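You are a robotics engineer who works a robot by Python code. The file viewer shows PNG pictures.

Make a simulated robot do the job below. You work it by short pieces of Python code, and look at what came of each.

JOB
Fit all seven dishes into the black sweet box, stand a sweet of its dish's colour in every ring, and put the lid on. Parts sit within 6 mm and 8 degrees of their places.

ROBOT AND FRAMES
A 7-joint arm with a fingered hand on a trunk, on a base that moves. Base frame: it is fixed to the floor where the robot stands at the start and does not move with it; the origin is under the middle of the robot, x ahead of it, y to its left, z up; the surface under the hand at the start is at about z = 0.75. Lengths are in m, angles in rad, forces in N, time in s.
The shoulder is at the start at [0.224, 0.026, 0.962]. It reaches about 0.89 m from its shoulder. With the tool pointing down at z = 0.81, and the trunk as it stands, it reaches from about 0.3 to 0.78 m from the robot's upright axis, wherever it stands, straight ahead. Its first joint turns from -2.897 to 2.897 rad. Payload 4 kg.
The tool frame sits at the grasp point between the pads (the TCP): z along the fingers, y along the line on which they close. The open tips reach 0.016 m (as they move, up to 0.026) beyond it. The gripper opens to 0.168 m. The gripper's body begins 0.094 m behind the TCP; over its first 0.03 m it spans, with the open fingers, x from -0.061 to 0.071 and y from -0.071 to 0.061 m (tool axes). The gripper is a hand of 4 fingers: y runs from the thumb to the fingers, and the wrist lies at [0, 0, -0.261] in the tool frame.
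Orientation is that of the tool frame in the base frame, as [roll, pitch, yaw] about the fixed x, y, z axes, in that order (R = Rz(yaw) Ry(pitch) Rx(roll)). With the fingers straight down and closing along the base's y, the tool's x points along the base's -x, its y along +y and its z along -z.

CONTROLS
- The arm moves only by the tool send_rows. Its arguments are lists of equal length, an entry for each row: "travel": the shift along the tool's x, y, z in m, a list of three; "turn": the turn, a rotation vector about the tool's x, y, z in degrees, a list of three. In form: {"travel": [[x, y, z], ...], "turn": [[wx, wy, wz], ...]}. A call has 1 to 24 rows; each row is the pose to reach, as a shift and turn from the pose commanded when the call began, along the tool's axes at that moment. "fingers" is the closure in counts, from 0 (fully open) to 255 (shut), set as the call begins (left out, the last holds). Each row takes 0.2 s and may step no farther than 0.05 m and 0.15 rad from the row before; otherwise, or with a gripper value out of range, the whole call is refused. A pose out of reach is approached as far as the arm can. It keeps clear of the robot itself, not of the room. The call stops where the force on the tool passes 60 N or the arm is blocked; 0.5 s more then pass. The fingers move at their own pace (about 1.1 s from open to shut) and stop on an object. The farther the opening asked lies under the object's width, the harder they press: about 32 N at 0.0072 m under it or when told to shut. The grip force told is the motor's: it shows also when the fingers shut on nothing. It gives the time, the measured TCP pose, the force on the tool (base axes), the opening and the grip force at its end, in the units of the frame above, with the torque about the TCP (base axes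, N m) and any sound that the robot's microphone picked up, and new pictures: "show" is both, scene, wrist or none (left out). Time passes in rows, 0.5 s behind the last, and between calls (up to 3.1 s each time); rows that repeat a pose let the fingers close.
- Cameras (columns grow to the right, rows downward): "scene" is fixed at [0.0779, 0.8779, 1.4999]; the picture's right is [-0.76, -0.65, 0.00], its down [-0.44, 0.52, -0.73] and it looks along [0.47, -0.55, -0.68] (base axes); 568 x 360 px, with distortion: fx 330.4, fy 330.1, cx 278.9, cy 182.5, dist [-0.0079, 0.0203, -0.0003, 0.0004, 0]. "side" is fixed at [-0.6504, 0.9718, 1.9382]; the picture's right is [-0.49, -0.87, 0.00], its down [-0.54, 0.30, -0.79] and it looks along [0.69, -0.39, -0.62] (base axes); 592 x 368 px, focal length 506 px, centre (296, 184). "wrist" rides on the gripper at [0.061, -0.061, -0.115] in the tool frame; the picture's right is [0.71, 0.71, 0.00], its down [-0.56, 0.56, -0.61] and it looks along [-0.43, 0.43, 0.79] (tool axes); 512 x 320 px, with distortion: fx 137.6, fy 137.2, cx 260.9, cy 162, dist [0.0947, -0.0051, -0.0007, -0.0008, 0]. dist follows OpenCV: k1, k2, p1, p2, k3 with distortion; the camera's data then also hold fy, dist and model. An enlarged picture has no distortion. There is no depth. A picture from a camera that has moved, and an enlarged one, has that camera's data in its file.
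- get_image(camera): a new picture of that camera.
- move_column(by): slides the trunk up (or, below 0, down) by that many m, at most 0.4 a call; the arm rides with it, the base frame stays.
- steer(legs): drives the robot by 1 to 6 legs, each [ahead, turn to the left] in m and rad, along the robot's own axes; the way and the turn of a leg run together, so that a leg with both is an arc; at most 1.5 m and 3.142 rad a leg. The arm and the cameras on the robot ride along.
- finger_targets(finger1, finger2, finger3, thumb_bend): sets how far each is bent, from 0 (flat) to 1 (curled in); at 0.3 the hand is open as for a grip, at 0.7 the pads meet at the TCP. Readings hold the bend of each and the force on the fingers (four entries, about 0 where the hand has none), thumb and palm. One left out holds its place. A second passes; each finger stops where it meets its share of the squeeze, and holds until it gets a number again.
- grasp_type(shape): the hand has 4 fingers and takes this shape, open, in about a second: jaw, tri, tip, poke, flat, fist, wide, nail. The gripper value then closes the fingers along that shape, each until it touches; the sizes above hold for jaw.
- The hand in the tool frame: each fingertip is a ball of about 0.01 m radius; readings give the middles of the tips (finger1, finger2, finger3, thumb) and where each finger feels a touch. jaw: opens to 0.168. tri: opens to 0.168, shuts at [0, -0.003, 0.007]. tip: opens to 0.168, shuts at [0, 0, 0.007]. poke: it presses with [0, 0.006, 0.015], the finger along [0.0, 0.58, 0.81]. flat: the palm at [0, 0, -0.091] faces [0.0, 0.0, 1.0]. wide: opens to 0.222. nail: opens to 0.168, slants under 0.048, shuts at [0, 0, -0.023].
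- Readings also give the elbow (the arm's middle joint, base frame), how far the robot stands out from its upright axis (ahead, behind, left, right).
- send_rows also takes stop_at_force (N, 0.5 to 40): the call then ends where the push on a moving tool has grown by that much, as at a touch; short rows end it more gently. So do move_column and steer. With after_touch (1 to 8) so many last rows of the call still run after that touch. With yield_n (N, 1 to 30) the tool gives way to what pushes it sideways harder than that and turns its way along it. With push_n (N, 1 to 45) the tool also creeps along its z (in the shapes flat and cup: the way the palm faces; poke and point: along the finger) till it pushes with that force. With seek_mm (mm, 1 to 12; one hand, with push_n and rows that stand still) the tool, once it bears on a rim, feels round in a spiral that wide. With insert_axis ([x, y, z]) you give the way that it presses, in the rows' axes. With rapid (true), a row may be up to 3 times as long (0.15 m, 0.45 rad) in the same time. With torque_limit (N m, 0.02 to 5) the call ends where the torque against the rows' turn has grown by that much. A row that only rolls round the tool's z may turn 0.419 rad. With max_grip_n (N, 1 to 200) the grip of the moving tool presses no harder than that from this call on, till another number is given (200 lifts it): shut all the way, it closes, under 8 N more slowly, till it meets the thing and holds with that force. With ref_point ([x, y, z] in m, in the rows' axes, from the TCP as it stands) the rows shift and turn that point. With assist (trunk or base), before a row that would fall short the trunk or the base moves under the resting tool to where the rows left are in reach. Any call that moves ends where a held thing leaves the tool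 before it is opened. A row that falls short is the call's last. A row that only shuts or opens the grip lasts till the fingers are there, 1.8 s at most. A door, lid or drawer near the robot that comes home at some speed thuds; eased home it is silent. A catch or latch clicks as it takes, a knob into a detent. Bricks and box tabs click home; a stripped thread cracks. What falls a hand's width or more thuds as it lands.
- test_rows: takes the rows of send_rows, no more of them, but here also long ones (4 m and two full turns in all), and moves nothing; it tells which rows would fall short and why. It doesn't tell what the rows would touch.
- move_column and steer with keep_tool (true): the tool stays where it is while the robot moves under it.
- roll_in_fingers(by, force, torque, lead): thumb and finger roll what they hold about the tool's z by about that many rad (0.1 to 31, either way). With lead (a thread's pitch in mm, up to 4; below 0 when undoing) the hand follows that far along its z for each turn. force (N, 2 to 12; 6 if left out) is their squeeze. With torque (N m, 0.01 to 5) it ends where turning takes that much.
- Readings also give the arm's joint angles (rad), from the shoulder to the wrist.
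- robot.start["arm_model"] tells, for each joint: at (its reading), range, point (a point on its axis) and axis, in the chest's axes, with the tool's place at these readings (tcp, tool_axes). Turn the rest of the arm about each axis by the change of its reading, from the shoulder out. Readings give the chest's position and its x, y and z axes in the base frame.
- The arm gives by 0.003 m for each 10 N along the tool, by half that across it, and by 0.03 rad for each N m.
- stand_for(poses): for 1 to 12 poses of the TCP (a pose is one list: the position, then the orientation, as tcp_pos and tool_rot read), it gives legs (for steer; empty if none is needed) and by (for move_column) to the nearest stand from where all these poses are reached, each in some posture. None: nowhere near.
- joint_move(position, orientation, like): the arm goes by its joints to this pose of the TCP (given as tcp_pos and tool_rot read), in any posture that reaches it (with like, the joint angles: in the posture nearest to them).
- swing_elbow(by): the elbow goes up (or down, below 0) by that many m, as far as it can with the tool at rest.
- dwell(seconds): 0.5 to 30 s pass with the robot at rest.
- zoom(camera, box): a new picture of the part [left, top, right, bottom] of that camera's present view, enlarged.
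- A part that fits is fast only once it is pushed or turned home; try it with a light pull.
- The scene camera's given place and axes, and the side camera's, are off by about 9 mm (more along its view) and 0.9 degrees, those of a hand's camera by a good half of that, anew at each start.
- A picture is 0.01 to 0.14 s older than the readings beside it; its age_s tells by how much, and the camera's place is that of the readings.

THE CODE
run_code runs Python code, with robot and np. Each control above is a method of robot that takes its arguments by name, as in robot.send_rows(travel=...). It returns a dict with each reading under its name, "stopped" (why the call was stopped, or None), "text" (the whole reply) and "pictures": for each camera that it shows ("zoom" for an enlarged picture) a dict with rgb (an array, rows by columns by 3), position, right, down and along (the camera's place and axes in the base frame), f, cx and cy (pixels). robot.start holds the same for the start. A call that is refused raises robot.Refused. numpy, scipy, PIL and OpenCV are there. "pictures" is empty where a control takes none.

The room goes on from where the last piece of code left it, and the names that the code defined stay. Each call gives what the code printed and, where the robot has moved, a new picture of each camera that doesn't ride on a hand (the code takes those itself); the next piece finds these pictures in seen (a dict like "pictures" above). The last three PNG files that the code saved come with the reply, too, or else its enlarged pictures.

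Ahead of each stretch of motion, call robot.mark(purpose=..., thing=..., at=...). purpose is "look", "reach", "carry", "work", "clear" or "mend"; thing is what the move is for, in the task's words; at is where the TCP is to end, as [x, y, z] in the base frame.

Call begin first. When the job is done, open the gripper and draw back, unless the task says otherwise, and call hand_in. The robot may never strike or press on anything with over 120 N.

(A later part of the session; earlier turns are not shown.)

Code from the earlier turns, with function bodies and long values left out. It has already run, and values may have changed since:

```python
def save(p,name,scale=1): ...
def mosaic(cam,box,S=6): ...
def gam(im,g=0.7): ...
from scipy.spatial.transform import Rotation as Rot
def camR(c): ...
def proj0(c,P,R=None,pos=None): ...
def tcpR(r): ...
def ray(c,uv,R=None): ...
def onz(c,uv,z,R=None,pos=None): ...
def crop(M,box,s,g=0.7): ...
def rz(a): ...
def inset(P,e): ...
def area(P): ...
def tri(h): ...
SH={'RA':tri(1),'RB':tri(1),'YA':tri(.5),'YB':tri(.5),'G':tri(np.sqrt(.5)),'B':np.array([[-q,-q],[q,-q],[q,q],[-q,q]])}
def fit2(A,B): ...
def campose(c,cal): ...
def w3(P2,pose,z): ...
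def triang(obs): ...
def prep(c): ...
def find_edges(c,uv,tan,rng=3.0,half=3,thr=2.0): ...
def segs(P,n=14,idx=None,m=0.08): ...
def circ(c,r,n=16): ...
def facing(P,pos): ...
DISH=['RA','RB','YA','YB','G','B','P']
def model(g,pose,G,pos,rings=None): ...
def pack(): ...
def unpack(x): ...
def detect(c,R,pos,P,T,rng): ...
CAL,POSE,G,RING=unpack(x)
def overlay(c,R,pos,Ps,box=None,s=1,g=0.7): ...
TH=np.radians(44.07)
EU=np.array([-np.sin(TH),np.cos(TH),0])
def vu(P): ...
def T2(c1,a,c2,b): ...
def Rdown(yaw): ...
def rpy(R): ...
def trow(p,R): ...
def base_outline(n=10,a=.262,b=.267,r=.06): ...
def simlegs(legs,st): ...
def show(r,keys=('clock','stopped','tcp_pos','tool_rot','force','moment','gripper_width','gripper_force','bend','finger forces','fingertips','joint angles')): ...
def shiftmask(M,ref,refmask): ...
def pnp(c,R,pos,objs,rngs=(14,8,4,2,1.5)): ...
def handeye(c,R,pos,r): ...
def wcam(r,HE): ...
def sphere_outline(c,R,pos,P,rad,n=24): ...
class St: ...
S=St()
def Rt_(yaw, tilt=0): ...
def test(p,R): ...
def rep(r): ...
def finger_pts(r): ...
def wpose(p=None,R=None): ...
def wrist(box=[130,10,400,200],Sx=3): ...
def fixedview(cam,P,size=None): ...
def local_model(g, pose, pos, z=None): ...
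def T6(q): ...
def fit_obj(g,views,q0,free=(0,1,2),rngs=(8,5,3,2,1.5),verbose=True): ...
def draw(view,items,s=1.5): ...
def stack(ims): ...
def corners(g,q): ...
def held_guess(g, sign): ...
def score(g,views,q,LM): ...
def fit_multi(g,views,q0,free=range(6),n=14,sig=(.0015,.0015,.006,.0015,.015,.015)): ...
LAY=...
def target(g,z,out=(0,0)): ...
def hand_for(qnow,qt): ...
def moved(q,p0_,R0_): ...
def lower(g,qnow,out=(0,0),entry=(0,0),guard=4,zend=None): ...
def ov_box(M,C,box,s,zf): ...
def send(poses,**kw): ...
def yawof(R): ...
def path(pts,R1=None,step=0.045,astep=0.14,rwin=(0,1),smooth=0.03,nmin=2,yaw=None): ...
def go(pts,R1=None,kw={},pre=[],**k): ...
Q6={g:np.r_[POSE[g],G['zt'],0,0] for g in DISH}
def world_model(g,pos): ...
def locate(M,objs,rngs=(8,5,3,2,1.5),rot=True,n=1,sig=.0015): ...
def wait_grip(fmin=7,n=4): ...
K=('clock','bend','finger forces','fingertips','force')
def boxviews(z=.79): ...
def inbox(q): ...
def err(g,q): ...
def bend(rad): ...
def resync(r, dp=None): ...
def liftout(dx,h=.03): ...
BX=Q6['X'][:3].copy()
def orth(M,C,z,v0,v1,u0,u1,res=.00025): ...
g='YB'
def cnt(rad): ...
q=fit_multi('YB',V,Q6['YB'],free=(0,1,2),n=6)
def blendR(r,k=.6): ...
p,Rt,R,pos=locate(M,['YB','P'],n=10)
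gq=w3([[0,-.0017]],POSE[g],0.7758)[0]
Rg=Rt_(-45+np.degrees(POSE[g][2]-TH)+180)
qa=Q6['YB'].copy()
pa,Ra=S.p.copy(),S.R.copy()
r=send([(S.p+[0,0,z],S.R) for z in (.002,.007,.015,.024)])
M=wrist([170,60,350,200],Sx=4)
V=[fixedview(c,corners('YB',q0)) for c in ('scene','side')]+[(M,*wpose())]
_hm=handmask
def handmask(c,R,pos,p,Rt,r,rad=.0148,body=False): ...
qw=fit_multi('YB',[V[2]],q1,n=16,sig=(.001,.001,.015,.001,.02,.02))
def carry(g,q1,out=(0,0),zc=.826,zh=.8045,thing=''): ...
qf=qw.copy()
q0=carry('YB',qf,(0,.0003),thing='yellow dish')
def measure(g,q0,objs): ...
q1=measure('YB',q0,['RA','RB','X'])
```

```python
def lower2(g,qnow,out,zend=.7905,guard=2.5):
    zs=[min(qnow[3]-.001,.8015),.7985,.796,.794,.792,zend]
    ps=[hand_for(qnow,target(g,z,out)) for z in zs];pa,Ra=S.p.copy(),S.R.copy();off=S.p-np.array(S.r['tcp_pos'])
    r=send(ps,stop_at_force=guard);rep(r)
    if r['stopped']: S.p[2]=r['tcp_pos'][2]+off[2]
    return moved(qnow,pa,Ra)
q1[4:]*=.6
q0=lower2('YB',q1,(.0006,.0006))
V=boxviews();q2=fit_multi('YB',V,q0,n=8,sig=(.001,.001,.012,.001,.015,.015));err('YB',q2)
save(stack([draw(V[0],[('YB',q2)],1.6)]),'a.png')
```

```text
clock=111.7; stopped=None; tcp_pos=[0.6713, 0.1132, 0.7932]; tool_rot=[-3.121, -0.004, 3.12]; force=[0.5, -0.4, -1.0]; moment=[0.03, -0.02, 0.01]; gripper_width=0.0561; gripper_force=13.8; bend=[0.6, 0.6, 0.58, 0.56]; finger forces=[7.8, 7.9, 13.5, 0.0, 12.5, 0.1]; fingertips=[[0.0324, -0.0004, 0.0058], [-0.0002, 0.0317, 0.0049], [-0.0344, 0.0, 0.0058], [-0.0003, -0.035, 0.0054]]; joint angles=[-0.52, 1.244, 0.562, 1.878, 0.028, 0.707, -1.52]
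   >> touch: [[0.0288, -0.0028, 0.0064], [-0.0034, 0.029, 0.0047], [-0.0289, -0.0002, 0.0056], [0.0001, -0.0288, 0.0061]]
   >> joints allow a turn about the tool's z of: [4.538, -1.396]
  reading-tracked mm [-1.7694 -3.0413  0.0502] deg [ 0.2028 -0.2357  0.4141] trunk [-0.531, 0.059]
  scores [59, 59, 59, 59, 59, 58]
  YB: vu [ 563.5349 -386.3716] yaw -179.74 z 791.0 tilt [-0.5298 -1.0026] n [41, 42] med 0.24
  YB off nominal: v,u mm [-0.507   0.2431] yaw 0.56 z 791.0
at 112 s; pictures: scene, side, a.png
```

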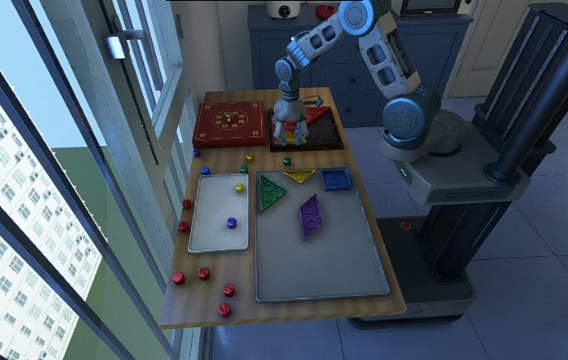

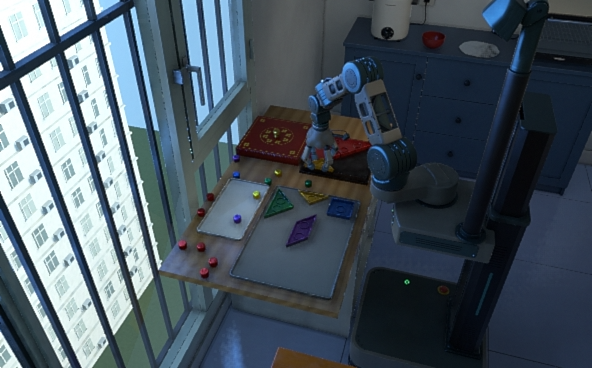

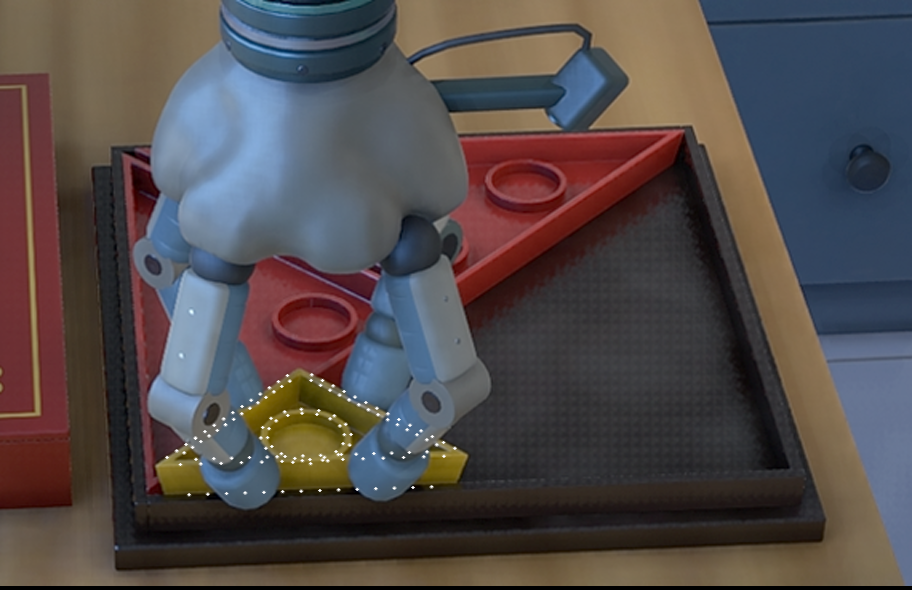

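```python
q2[4:]=0
ps=[hand_for(q2,target('YB',z,(.0006,.0006))) for z in (.790,.789,.788,.787,.786,.785)];pa,Ra=S.p.copy(),S.R.copy();zr=S.r['tcp_pos'][2]
r=send(ps,stop_at_force=2);rep(r)
if r['stopped']: S.p[2]=pa[2]+r['tcp_pos'][2]-zr
q0=moved(q2,pa,Ra)
V=boxviews();q2=fit_multi('YB',V,q0,n=8,sig=(.001,.001,.012,.001,.015,.015));err('YB',q2)
save(stack([draw(V[0],[('YB',q2)],1.6)]),'a.png')
```

```text
clock=112.7; stopped=stopped in row 3: the force on the tool changed by as much as was asked; the commanded pose now lies on the row's line, as far along as the tool got; tcp_pos=[0.6715, 0.1147, 0.793]; tool_rot=[-3.12, -0.004, 3.113]; force=[0.7, -0.1, 0.5]; moment=[0.04, -0.04, 0.0]; gripper_width=0.0558; gripper_force=14.0; bend=[0.6, 0.6, 0.58, 0.56]; finger forces=[7.5, 9.4, 13.4, 0.1, 12.2, 0.0]; fingertips=[[0.0324, -0.0004, 0.0058], [-0.0002, 0.0317, 0.0049], [-0.0344, 0.0, 0.0058], [-0.0003, -0.035, 0.0054]]; joint angles=[-0.52, 1.241, 0.564, 1.876, 0.026, 0.707, -1.511]
   >> touch: [[0.0292, -0.0022, 0.0056], [-0.0035, 0.0294, 0.0069], [-0.0288, 0.0007, 0.0048], [-0.0005, -0.0299, 0.0063]]
   >> joints allow a turn about the tool's z of: [4.538, -1.571]
   >> stopped in row 3: the force on the tool changed by as much as was asked; the commanded pose now lies on the row's line, as far along as the tool got
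  reading-tracked mm [-2.1401 -2.5702  5.8138] deg [ 0.1436 -0.2354  0.5689] trunk [-0.531, 0.059]
  scores [64, 64, 64, 64, 64, 64]
  YB: vu [ 564.835  -385.9754] yaw -180.06 z 789.8 tilt [-1.411 -0.42 ] n [40, 43] med 0.18
  YB off nominal: v,u mm [0.7912 0.6459] yaw 0.23 z 789.8
at 113 s; pictures: scene, side, a.png
```

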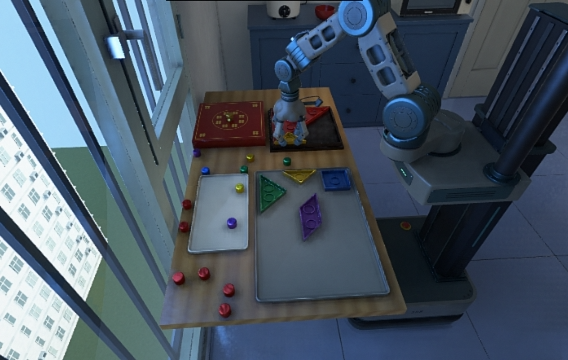

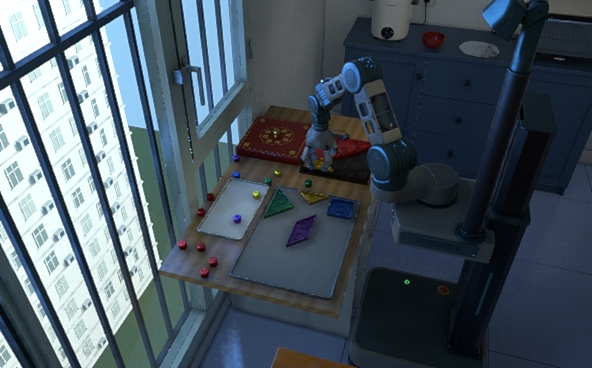

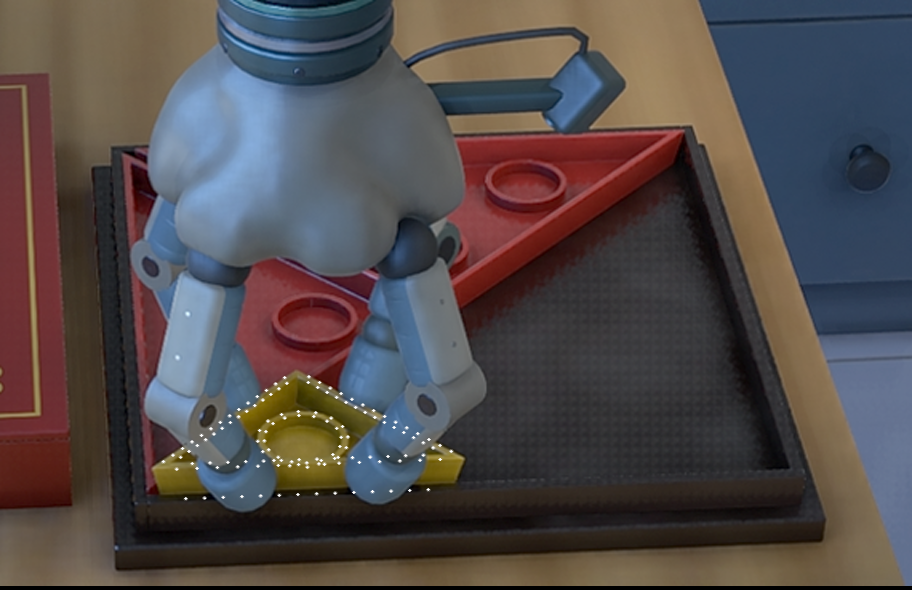

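```python
S.p[2]=pa[2]-.0011
robot.mark(purpose='clear',thing='yellow dish',at=(S.p+[0,0,.03]).tolist())
r=send([(S.p+[0,0,.0003],S.R)],fingers=cnt(.044));show(r,K+('stopped',))
V=boxviews(.785);q=fit_multi('YB',V,target('YB',.7807,(.0007,.0006)),n=10,sig=(.0015,.0015,.02,.001,.015,.015));err('YB',q)
save(stack([draw(V[0],[('YB',q)],1.6)]),'a.png')
```

```text
clock=114.0; bend=[0.54, 0.53, 0.54, 0.54]; finger forces=[0.0, 0.0, 0.0, 0.0, 0.1, 0.1]; fingertips=[[0.0425, -0.0006, 0.0062], [0.0003, 0.0434, 0.0067], [-0.0431, -0.0007, 0.0067], [-0.0004, -0.0432, 0.007]]; force=[-0.9, 0.1, 0.0]; stopped=None
   >> joints allow a turn about the tool's z of: [4.538, -1.571]
  scores [110, 110, 110, 110, 110, 74]
  YB: vu [ 565.282  -385.7989] yaw 179.13 z 780.4 tilt [-0.1665  0.1945] n [74, 64] med 0.22
  YB off nominal: v,u mm [1.2372 0.8248] yaw -0.57 z 780.4
at 114 s; pictures: scene, side, a.png
```

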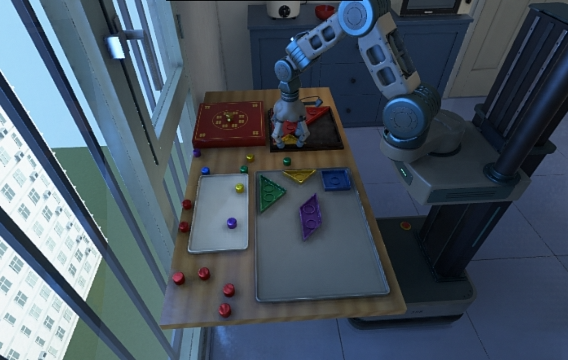

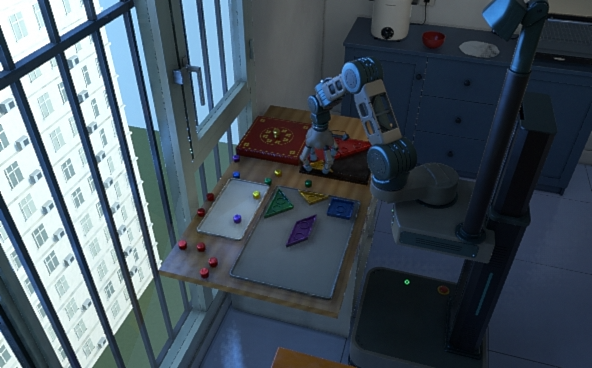

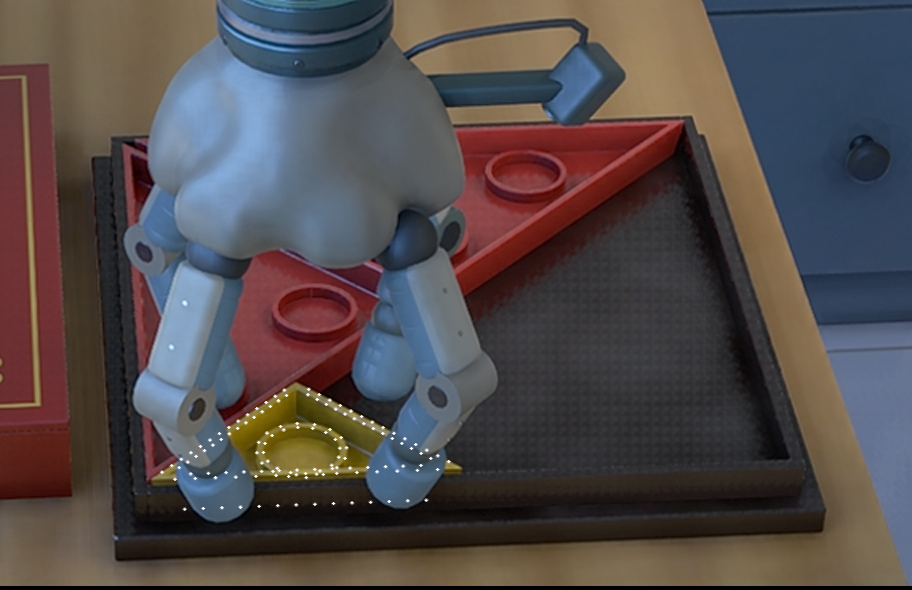

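```python
Q6['YB']=q.copy();Q6['YB'][3:]=[.7807,0,0]
blendR(S.r,.7)
g='P';gq=w3([[0,0]],POSE[g],0.7764)[0];Rg=Rt_(28+np.degrees(POSE[g][2]-TH))
robot.mark(purpose='reach',thing='purple dish',at=gq.tolist())
r=go([S.p+[0,0,.035],gq+[0,0,.052],gq+[0,0,.024]],Rg,kw=dict(fingers=cnt(.0595)),smooth=.025,rwin=(.1,.9));rep(r)
M=wrist([130,20,390,200],Sx=4);p,Rt,R,pos=locate(M,['P','G','YA','B'],n=8)
save(draw((M,R,pos),[('P',Q6['P'])],.9),'a.png')
# best offsets of the remaining dishes, given those that are in
from scipy.optimize import minimize
def poly_in_box(g,b): return inset(SH[g]*.24,G['e'])@rz(b[2])[:2,:2].T+b[:2]
def gap(A,B):
    best=-9
    for P,Q in ((A,B),(B,A)):
        d=np.roll(P,-1,0)-P;n=np.c_[d[:,1],-d[:,0]];n/=np.linalg.norm(n,axis=1)[:,None]
        best=max(best,max(((Q-P[i])@n[i]).min() for i in range(len(P))))
    return best
def plan(done):
    rem=[k for k in DISH if k not in done];F={k:poly_in_box(k,inbox(Q6[k])) for k in done}
    def gaps(x):
        P={k:poly_in_box(k,np.r_[np.array(LAY[k][0])+x[2*i:2*i+2]/1000,np.radians(LAY[k][1])]) for i,k in enumerate(rem)};o=[]
        for i,k in enumerate(rem):
            o+=[.1208-np.abs(P[k][:,0]).max(),.1208-np.abs(P[k][:,1]).max()]+[gap(P[k],F[j]) for j in done]+[gap(P[k],P[j]) for j in rem[:i]]
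        return np.array(o)*1000
    s=minimize(lambda x:np.sum(np.exp(-gaps(x)/.4))+.002*x@x,np.zeros(2*len(rem)),method='Powell')
    print('  plan',{k:s.x[2*i:2*i+2].round(1).tolist() for i,k in enumerate(rem)},'least gap %.2f'%gaps(s.x).min())
    return {k:s.x[2*i:2*i+2]/1000 for i,k in enumerate(rem)}
OUT=plan(['RA','RB','YB'])
```

```text
clock=116.8; stopped=None; tcp_pos=[0.407, 0.3444, 0.8003]; tool_rot=[-3.141, 0.001, 2.828]; force=[0.1, -0.4, -0.3]; moment=[-0.01, 0.03, 0.0]; gripper_width=0.0984; gripper_force=0.1; bend=[0.46, 0.47, 0.47, 0.47]; finger forces=[0.1, 0.1, 0.0, 0.0, 0.0, 0.0]; fingertips=[[0.0587, 0.0, 0.0054], [0.0007, 0.0577, 0.0074], [-0.0587, 0.0006, 0.0072], [0.0, -0.0596, 0.0073]]; joint angles=[-1.136, 1.066, 0.389, 2.143, 0.0, 0.609, -0.417]
   >> joints allow a turn about the tool's z of: [3.316, -2.618]
  reading-tracked mm [-1.935  -2.2218 -0.1   ] deg [-0.05   -0.044  -0.0352] trunk [-0.531, 0.059]
  vision-tracked vu mm [-2.1408  1.0345  0.3553] deg [-0.1826  0.1965 -0.0969] score [97, 97, 62, 62, 62, 62, 61, 59] of 154
  plan {'YA': [-0.6, 1.7], 'G': [-0.7, 0.7], 'B': [0.3, 0.6], 'P': [-0.4, 1.9]} least gap 0.61
at 117 s; pictures: scene, side, a.png
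```

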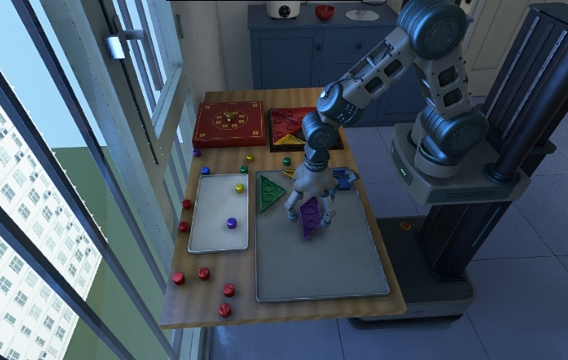

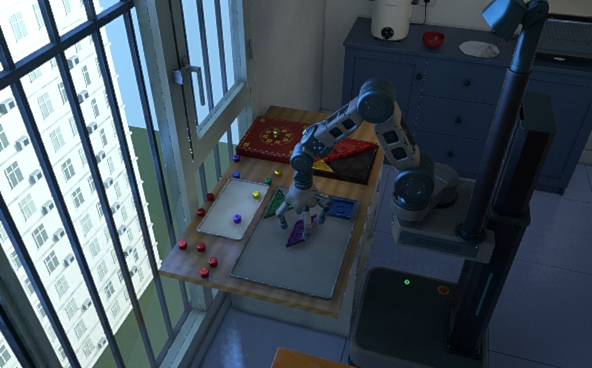

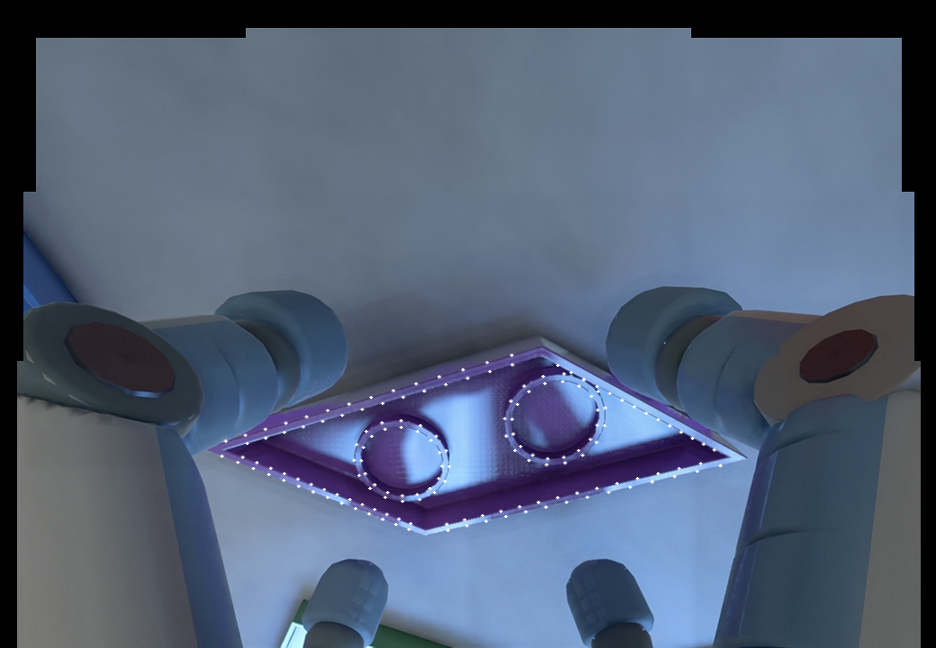

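```python
S.p=p.copy();S.R=Rot.from_rotvec(.4*Rot.from_matrix(Rt@S.R.T).as_rotvec()).as_matrix()@S.R
def grab(g,gq,Rg,rad,thing,cap=12,pre=None):
    r=send(pre or [(np.r_[gq[:2],z],Rg) for z in (gq[2]+.019,gq[2]+.012,gq[2]+.005,gq[2]+.0012,gq[2])]);show(r,K)
    r=send([(S.p,S.R)],fingers=cnt(rad),max_grip_n=cap);rep(r)
    if min(r['finger forces'][i] for i in (0,1,2,4))<1.5: print('weak contact');return None
    return lift(g,thing)
def lift(g,thing):
    robot.mark(purpose='carry',thing=thing,at=np.r_[target(g,0)[:2],.795].tolist())
    qa=Q6[g].copy();pa,Ra=S.p.copy(),S.R.copy()
    r=send([(S.p+[0,0,z],S.R) for z in (.002,.007,.015,.024)]);show(r,K+('stopped',))
    q0=moved(qa,pa,Ra)
    M=wrist([150,40,370,200],Sx=4);V=[fixedview(c,corners(g,q0)) for c in ('scene','side')]+[(M,*wpose())]
    q1=fit_multi(g,V,q0,n=20,sig=(.002,.002,.025,.001,.02,.02));print(vu(q0[:2])*1000,q0[3])
    save(stack([draw(V[0],[(g,q1)],1.2),draw(V[2],[(g,q1)],.9)]),'a.png');return q1
q1=grab('P',gq,Rg,.033,'purple dish')
```

```text
clock=118.2; bend=[0.46, 0.47, 0.47, 0.47]; finger forces=[0.0, 0.0, 0.0, 0.0, 0.0, 0.1]; fingertips=[[0.0587, 0.0, 0.0054], [0.0007, 0.0577, 0.0074], [-0.0587, 0.0006, 0.0072], [0.0, -0.0596, 0.0073]]; force=[-1.2, 0.2, 1.1]
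   >> joints allow a turn about the tool's z of: [3.316, -2.618]
clock=119.6; stopped=None; tcp_pos=[0.4093, 0.3459, 0.7753]; tool_rot=[-3.141, 0.0, 2.829]; force=[0.4, -0.5, 0.0]; moment=[-0.01, 0.01, 0.0]; gripper_width=0.0706; gripper_force=12.2; bend=[0.5, 0.55, 0.5, 0.55]; finger forces=[12.2, 9.7, 12.1, 0.0, 9.3, 0.0]; fingertips=[[0.0511, -0.0001, 0.0069], [-0.0001, 0.0411, 0.0072], [-0.0504, -0.0003, 0.0076], [-0.0009, -0.04, 0.0054]]; joint angles=[-1.124, 1.056, 0.466, 2.14, -0.002, 0.536, -0.419]
   >> mean force: [0.07, 0.19, 0.31]
   >> touch: [[0.0449, 0.0025, 0.006], [0.0033, 0.0351, 0.0064], [-0.0439, -0.0026, 0.0059], [-0.0029, -0.0331, 0.0063]]
   >> joints allow a turn about the tool's z of: [3.316, -2.618]
  reading-tracked mm [ 0.365  -0.7218 -1.1   ] deg [-0.0323  0.0104  0.0221] trunk [-0.531, 0.059]
clock=120.9; bend=[0.5, 0.55, 0.5, 0.55]; finger forces=[12.4, 9.8, 12.1, 0.1, 9.1, 0.0]; fingertips=[[0.0511, -0.0001, 0.0069], [-0.0001, 0.0411, 0.0072], [-0.0504, -0.0003, 0.0076], [-0.0009, -0.04, 0.0054]]; force=[0.3, -1.0, -0.5]; stopped=None
   >> touch: [[0.0455, 0.0023, 0.0059], [0.0033, 0.035, 0.0064], [-0.0437, -0.0018, 0.006], [-0.0031, -0.0331, 0.0059]]
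   >> joints allow a turn about the tool's z of: [3.316, -2.618]
  scores [167, 165, 165, 165, 165, 164]
  P: vu [536.374 -35.417] yaw -89.11 z 796.6 tilt [0.3383 0.5717] n [102, 83, 64] med 0.28
[534.9041 -35.3848] 0.7965862934889074
at 121 s; pictures: scene, side, a.png
```

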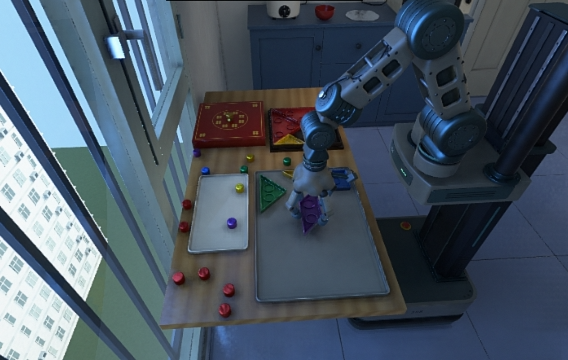

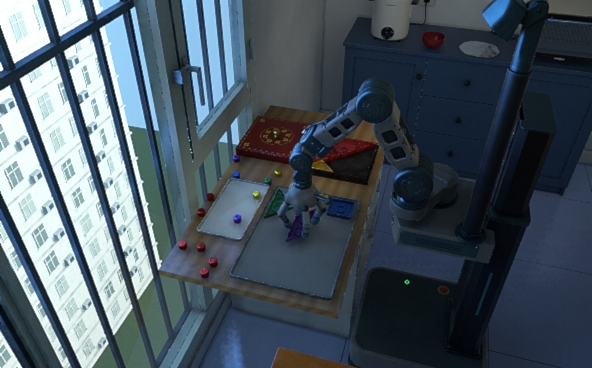

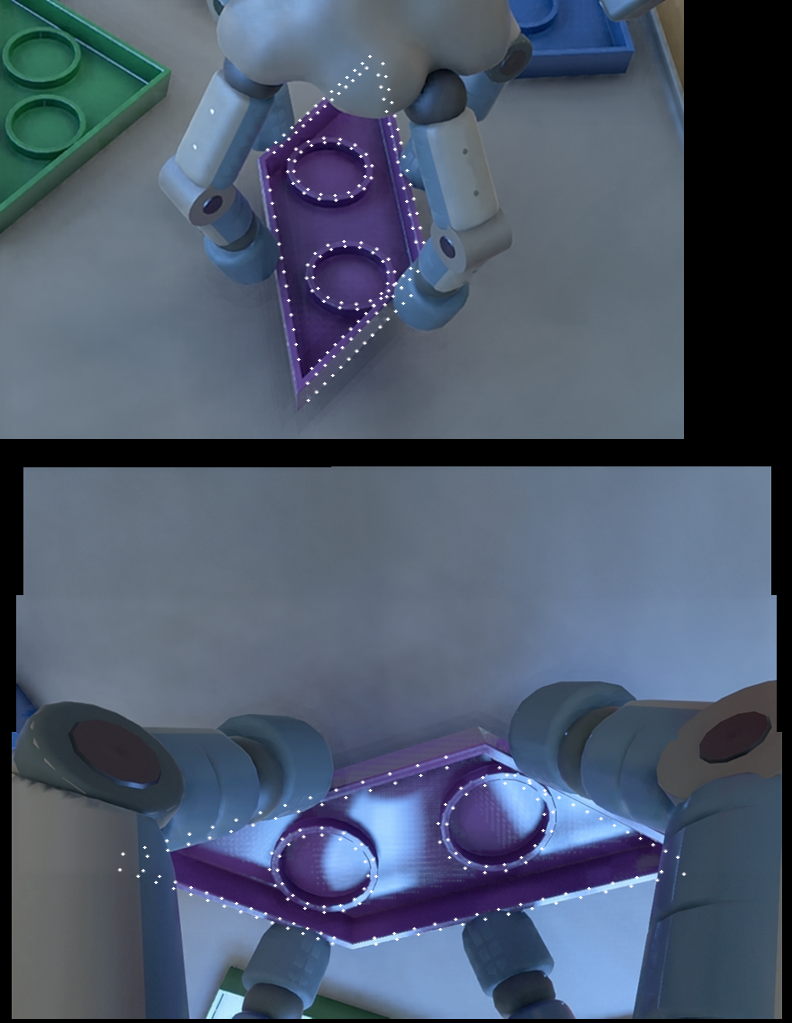

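```python
q1[4:]*=.6
q0=carry('P',q1,OUT['P'],thing='purple dish')
q1=measure('P',q0,['RA','RB','YB','X'])
```

```text
clock=124.3; stopped=None; tcp_pos=[0.6552, -0.0831, 0.8077]; tool_rot=[3.138, 0.003, 2.807]; force=[0.2, -0.5, -1.7]; moment=[-0.03, -0.01, 0.04]; gripper_width=0.0706; gripper_force=11.8; bend=[0.5, 0.55, 0.51, 0.55]; finger forces=[12.5, 10.5, 11.6, 0.0, 8.9, 0.1]; fingertips=[[0.0511, -0.0001, 0.0069], [-0.0001, 0.0411, 0.0072], [-0.0504, -0.0003, 0.0076], [-0.0009, -0.04, 0.0054]]; joint angles=[-0.192, 1.445, 0.424, 2.011, -0.005, 0.703, -1.717]
   >> touch: [[0.0445, 0.0021, 0.0061], [0.0026, 0.0362, 0.0061], [-0.0453, -0.0016, 0.0063], [-0.0029, -0.0338, 0.0056]]
   >> joints allow a turn about the tool's z of: [4.712, -1.222]
  reading-tracked mm [ 2.1467 -0.0644 -0.5788] deg [ 0.0536  0.1596 -0.0531] trunk [-0.531, 0.059]
  vision-tracked vu mm [ 2.5044 -1.4046 -0.8578] deg [ 0.0382 -0.0265 -0.0795] score [83, 83, 83, 78, 51, 44, 42, 31] of 109
  scores [62, 62, 62, 62, 62, 62]
  P: vu [ 414.746  -514.4579] yaw -90.33 z 804.4 tilt [ 0.0785 -0.6347] n [86] med 0.22
  P off nominal: v,u mm [1.3637 1.3946] yaw -0.03 z 804.4
  scores [225, 225, 224, 224, 224, 223]
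  P: vu [ 414.6264 -514.3798] yaw -90.30 z 804.6 tilt [ 0.0156 -0.3215] n [119, 85, 86] med 0.25
  P off nominal: v,u mm [1.2437 1.4721] yaw -0.01 z 804.6
at 124 s; pictures: scene, side, a.png
```

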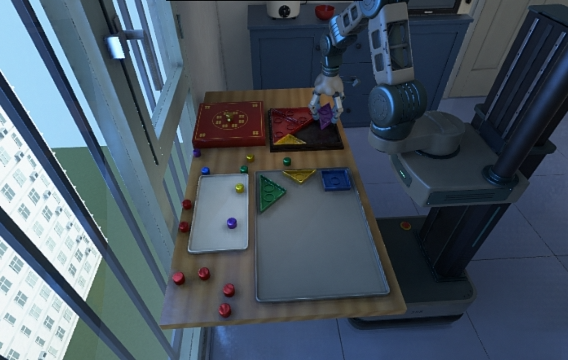

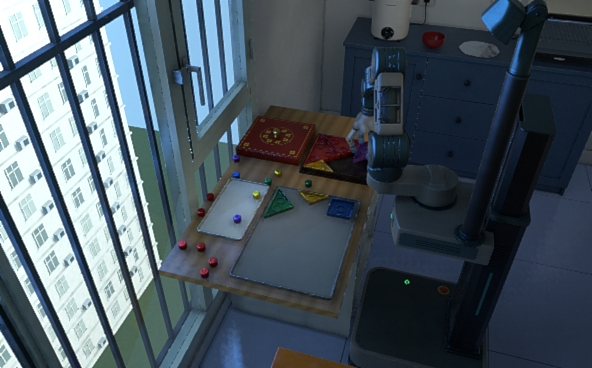

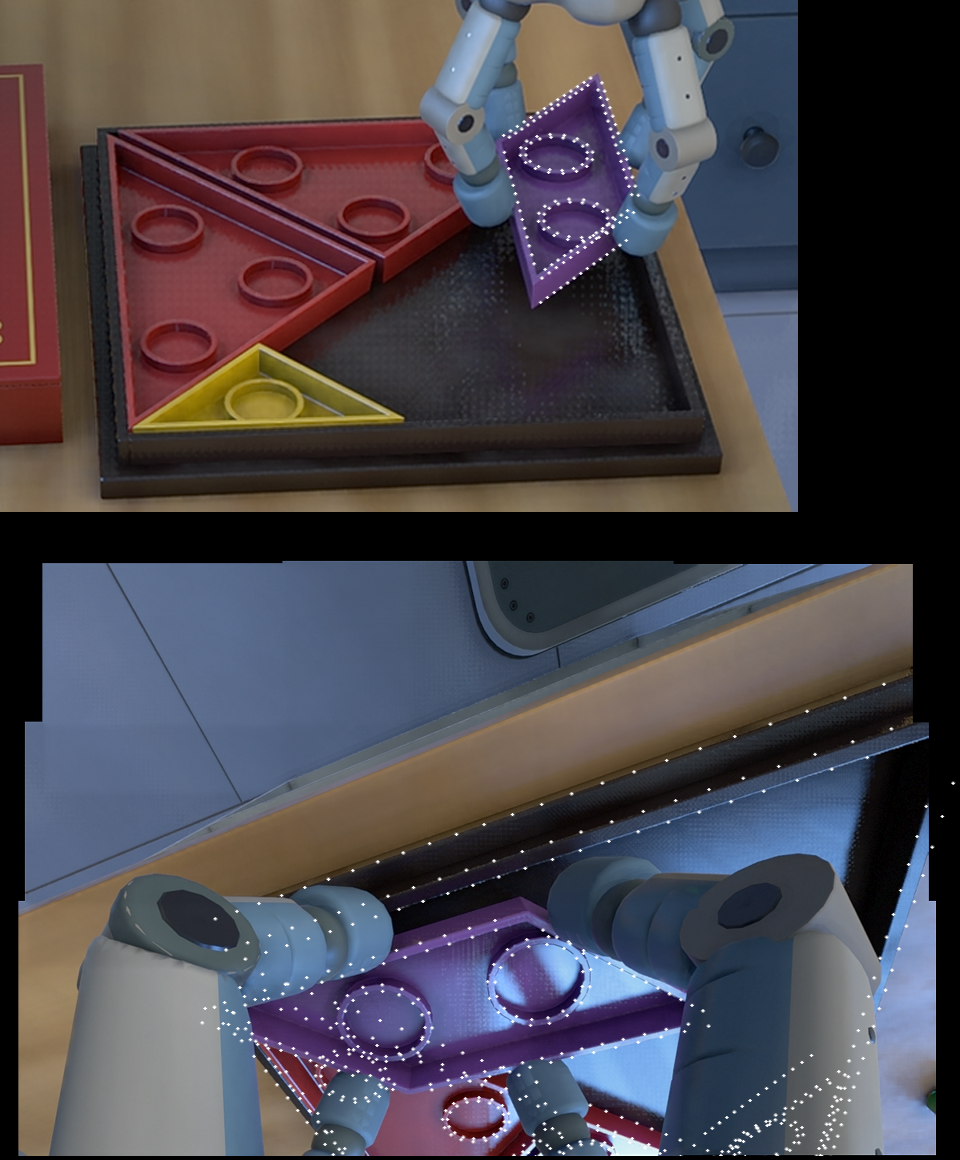

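```python
def lower2(g,qnow,out,zend=.7885,guard=2.2):
    zs=[min(qnow[3]-.001,.8025),.799,.796,.7935,.792,.7905,.7895,zend]
    ps=[hand_for(qnow,target(g,z,out)) for z in zs];pa,Ra=S.p.copy(),S.R.copy();z0=S.r['tcp_pos'][2]
    r=send(ps,stop_at_force=guard);rep(r)
    if r['stopped']: S.p[2]=max(S.p[2],pa[2]+r['tcp_pos'][2]-z0)
    q0=moved(qnow,pa,Ra)
    V=boxviews();q2=fit_multi(g,V,q0,n=10,sig=(.001,.001,.012,.0015,.012,.012));err(g,q2)
    S.p[2]+=(q2[3]-q0[3])*.7
    save(stack([draw(V[0],[(g,q2)],1.6)]),'a.png');return q2
q2=lower2('P',q1,OUT['P'])
```

```text
clock=126.4; stopped=stopped in row 8: the force on the tool changed by as much as was asked; the commanded pose now lies on the row's line, as far along as the tool got; tcp_pos=[0.6532, -0.0837, 0.7938]; tool_rot=[3.139, 0.003, 2.806]; force=[-0.4, -0.1, 1.3]; moment=[0.01, 0.06, 0.0]; gripper_width=0.0705; gripper_force=12.1; bend=[0.5, 0.55, 0.51, 0.55]; finger forces=[13.9, 10.7, 11.7, 0.0, 8.3, 0.0]; fingertips=[[0.051, 0.0003, 0.0065], [0.0, 0.041, 0.0054], [-0.0504, -0.0003, 0.0076], [-0.0009, -0.04, 0.0054]]; joint angles=[-0.19, 1.447, 0.459, 2.023, -0.003, 0.658, -1.723]
   >> touch: [[0.0457, 0.0011, 0.0073], [0.0026, 0.0353, 0.0049], [-0.0436, -0.002, 0.0055], [-0.0029, -0.0338, 0.0064]]
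   >> joints allow a turn about the tool's z of: [4.712, -1.222]
   >> stopped in row 8: the force on the tool changed by as much as was asked; the commanded pose now lies on the row's line, as far along as the tool got
  reading-tracked mm [-1.1433 -0.5446  2.4486] deg [ 0.1885 -0.0494 -0.0366] trunk [-0.523, 0.067]
  scores [175, 175, 175, 175, 175, 175]
  P: vu [ 412.4545 -513.2471] yaw -90.32 z 790.2 tilt [ 0.5798 -0.337 ] n [118, 84] med 0.20
  P off nominal: v,u mm [-0.934   2.5936] yaw -0.02 z 790.2
at 126 s; pictures: scene, side, a.png
```

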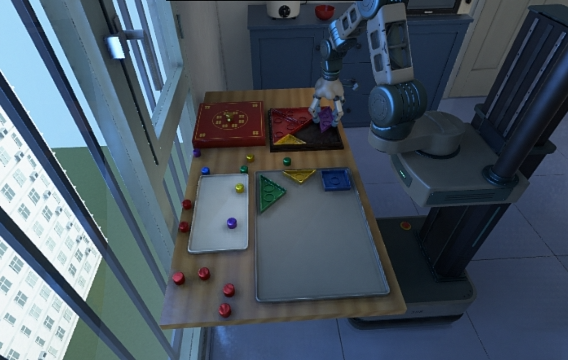

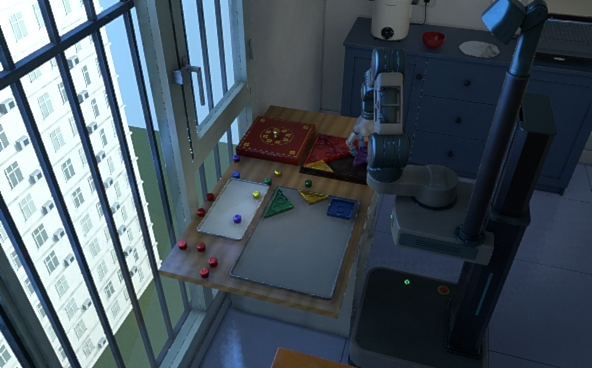

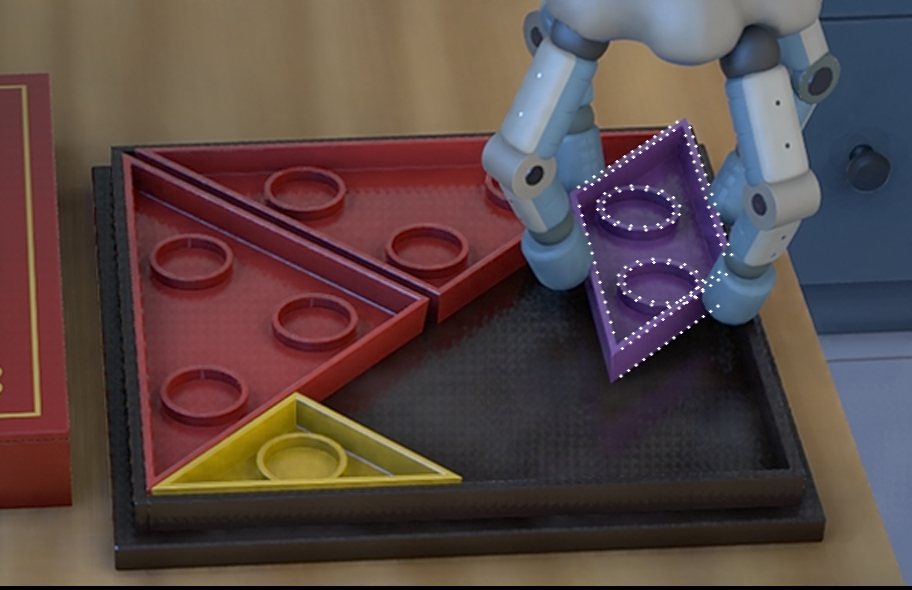

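```python
def snug(g,q2,out):
    qt=target(g,q2[3]+.0004,out);qt[4:]=q2[4:];ph,Rh=hand_for(q2,qt);r=send([(ph,Rh)]);show(r,('force','finger forces'))
def release(g,rad,thing,out):
    robot.mark(purpose='clear',thing=thing,at=(S.p+[0,0,.03]).tolist())
    r=send([(S.p+[0,0,.0003],S.R)],fingers=cnt(rad));show(r,K+('stopped',))
    V=boxviews(.785);q=fit_multi(g,V,target(g,.7807,out),n=12,sig=(.0015,.0015,.02,.001,.015,.015));err(g,q)
    save(stack([draw(V[0],[(g,q)],1.6)]),'a.png');Q6[g]=q.copy();return q
snug('P',q2,(-.0004,.0013))
q=release('P',.057,'purple dish',(-.0004,.0013))
```

```text
force=[-0.6, -1.0, -1.3]; finger forces=[12.9, 10.7, 12.0, 0.2, 8.4, 0.1]
   >> touch: [[0.0452, 0.002, 0.0058], [0.0034, 0.0353, 0.0047], [-0.0438, -0.0027, 0.0059], [-0.0032, -0.0338, 0.0065]]
   >> joints allow a turn about the tool's z of: [4.712, -1.222]
clock=128.3; bend=[0.47, 0.48, 0.47, 0.47]; finger forces=[0.0, 0.0, 0.0, 0.0, 0.1, 0.0]; fingertips=[[0.0577, 0.0002, 0.0075], [0.0002, 0.0555, 0.0057], [-0.0569, -0.0003, 0.0052], [-0.0001, -0.0576, 0.0065]]; force=[-0.7, 0.5, -0.5]; stopped=None
   >> joints allow a turn about the tool's z of: [4.712, -1.222]
  scores [250, 250, 250, 250, 250, 250]
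  P: vu [ 413.1595 -513.503 ] yaw -90.49 z 780.7 tilt [0.0005 0.1597] n [162, 117] med 0.14
  P off nominal: v,u mm [-0.2277  2.3413] yaw -0.19 z 780.7
at 128 s; pictures: scene, side, a.png
```

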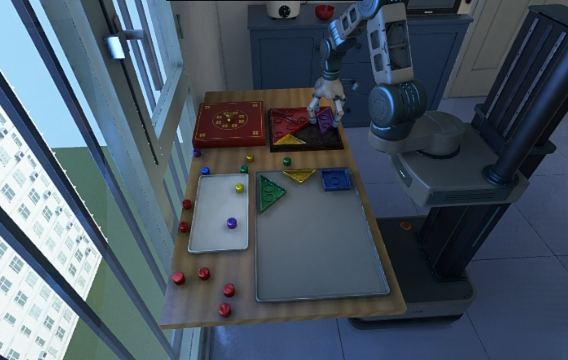

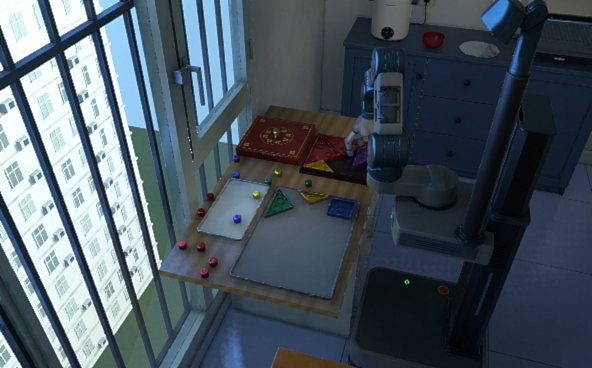

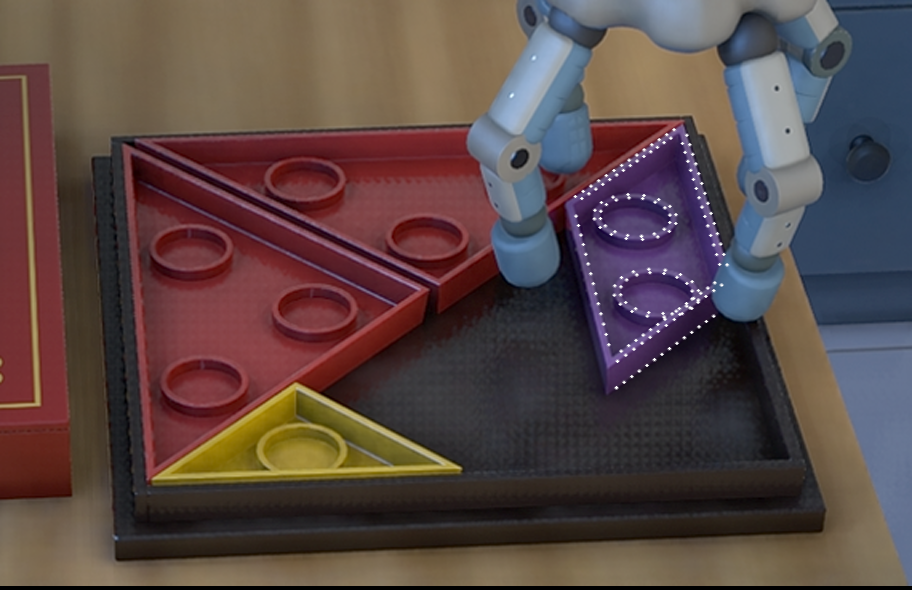

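```python
Q6['P'][3:]=[.7807,0,0];OUT=plan(['RA','RB','YB','P'])
blendR(S.r,.6)
g='YA';gq=w3([[0,-.0017]],POSE[g],0.7763)[0];Rg=Rt_(-45+np.degrees(POSE[g][2]-TH))
robot.mark(purpose='reach',thing='second yellow dish',at=(gq+.01*EU).tolist())
r=go([S.p+[0,0,.035],gq+[0,0,.052],gq+[0,0,.026]],Rg,kw=dict(fingers=cnt(.043)),smooth=.025,rwin=(.1,.9));rep(r)
def sync(objs,box=[130,20,390,200],n=10,k=.4):
    M=wrist(box,Sx=4);p,Rt,R,pos=locate(M,objs,n=n)
    save(draw((M,R,pos),[(o,Q6[o]) for o in objs],.9),'a.png')
    S.p=p.copy();S.R=Rot.from_rotvec(k*Rot.from_matrix(Rt@S.R.T).as_rotvec()).as_matrix()@S.R
sync(['YA','G','B'])
```

```text
plan {'YA': [-0.3, 1.9], 'G': [-0.8, 0.8], 'B': [0.6, 0.7]} least gap 0.53
clock=131.0; stopped=None; tcp_pos=[0.5394, 0.2248, 0.8033]; tool_rot=[-3.141, -0.004, 3.126]; force=[-0.1, -0.5, 0.2]; moment=[0.02, 0.01, 0.01]; gripper_width=0.0651; gripper_force=0.1; bend=[0.54, 0.54, 0.54, 0.55]; finger forces=[0.1, 0.0, 0.0, 0.0, 0.0, 0.1]; fingertips=[[0.0414, -0.0011, 0.0065], [0.0005, 0.0422, 0.0069], [-0.0417, -0.0002, 0.0058], [-0.0002, -0.0423, 0.0066]]; joint angles=[-0.731, 1.112, 0.305, 2.229, 0.002, 0.611, -1.164]
   >> joints allow a turn about the tool's z of: [4.189, -1.92]
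  reading-tracked mm [-1.3094 -2.8497  1.    ] deg [-0.0304  0.2297  0.0042] trunk [-0.523, 0.067]
  vision-tracked vu mm [-1.5552  1.2367  0.0312] deg [-0.1628  0.2273 -0.1794] score [117, 117, 117, 76, 75, 75, 75, 75, 66, 63] of 171
at 131 s; pictures: scene, side, a.png
```

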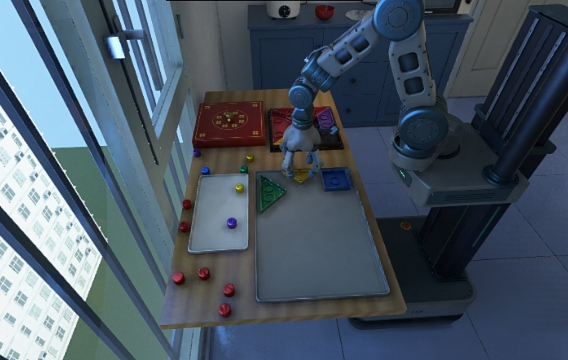

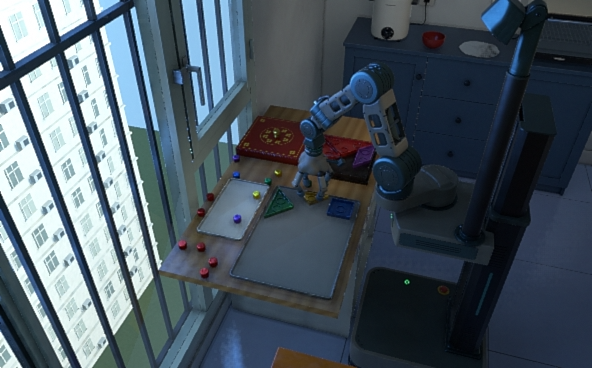

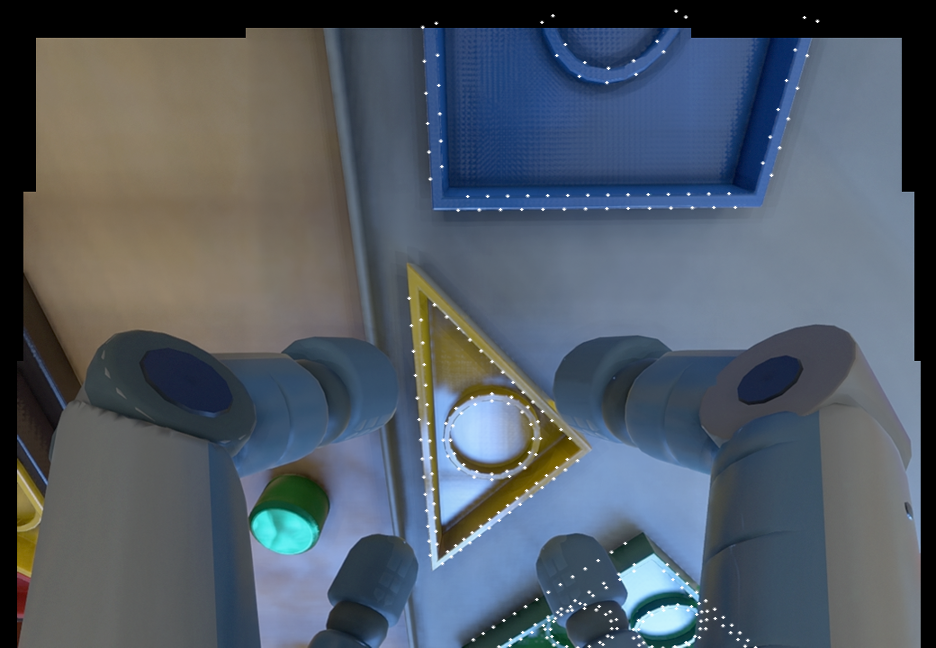

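```python
def draw_in(g,gq,Rg,sh,zhi=.7808):
    a=np.r_[gq[:2],zhi];b=gq+sh
    ps=[(a+[0,0,.016],Rg),(a+[0,0,.008],Rg),(a+[0,0,.002],Rg),(a,Rg),(a+.3*sh,Rg),(a+.7*sh,Rg),(a+sh-[0,0,.001],Rg),(b+[0,0,.001],Rg),(b,Rg)]
    Q6[g][:2]+=sh[:2];return ps
pre=draw_in('YA',gq,Rg,.011*EU)
q1=grab('YA',gq,Rg,.031,'second yellow dish',cap=10,pre=pre)
```

```text
clock=133.3; bend=[0.54, 0.54, 0.54, 0.55]; finger forces=[0.1, 0.0, 0.1, 0.0, 0.0, 0.0]; fingertips=[[0.0414, -0.0011, 0.0065], [0.0005, 0.0422, 0.0069], [-0.0417, -0.0002, 0.0058], [0.0001, -0.0428, 0.0072]]; force=[0.2, -0.1, 0.6]
   >> joints allow a turn about the tool's z of: [4.189, -1.92]
clock=134.2; stopped=None; tcp_pos=[0.5336, 0.2341, 0.7769]; tool_rot=[3.14, 0.003, 3.13]; force=[0.2, -0.5, 0.1]; moment=[0.02, 0.0, 0.01]; gripper_width=0.056; gripper_force=9.7; bend=[0.58, 0.57, 0.58, 0.57]; finger forces=[8.3, 8.1, 7.0, 0.0, 6.0, 0.0]; fingertips=[[0.0357, -0.0001, 0.0061], [0.0002, 0.0352, 0.0059], [-0.035, -0.0007, 0.0045], [-0.0004, -0.034, 0.0047]]; joint angles=[-0.768, 1.129, 0.391, 2.222, -0.002, 0.527, -1.148]
   >> mean force: [-0.17, -0.03, -0.18]
   >> touch: [[0.0286, -0.0002, 0.0064], [0.0001, 0.0293, 0.0069], [-0.031, 0.0051, 0.0065], [0.0055, -0.0286, 0.0056]]
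   >> joints allow a turn about the tool's z of: [4.189, -1.92]
  reading-tracked mm [ 0.5415 -1.4531  0.6   ] deg [ 0.0889 -0.1731  0.2334] trunk [-0.523, 0.067]
clock=135.4; bend=[0.58, 0.57, 0.58, 0.57]; finger forces=[8.3, 8.0, 7.0, 0.0, 5.9, 0.0]; fingertips=[[0.0357, -0.0001, 0.0061], [0.0002, 0.0352, 0.0059], [-0.035, -0.0007, 0.0045], [-0.0004, -0.034, 0.0047]]; force=[0.2, -0.6, 0.0]; stopped=None
   >> touch: [[0.0287, -0.0001, 0.0056], [0.0, 0.0291, 0.0071], [-0.03, 0.0054, 0.0069], [0.0046, -0.0297, 0.0057]]
   >> joints allow a turn about the tool's z of: [4.189, -1.92]
  scores [115, 115, 115, 115, 114, 108]
  YA: vu [ 546.6847 -199.4613] yaw -0.51 z 797.3 tilt [-0.3591  0.7105] n [42, 47, 60] med 0.21
[ 546.8323 -199.8191] 0.7965862934889074
at 135 s; pictures: scene, side, a.png
```

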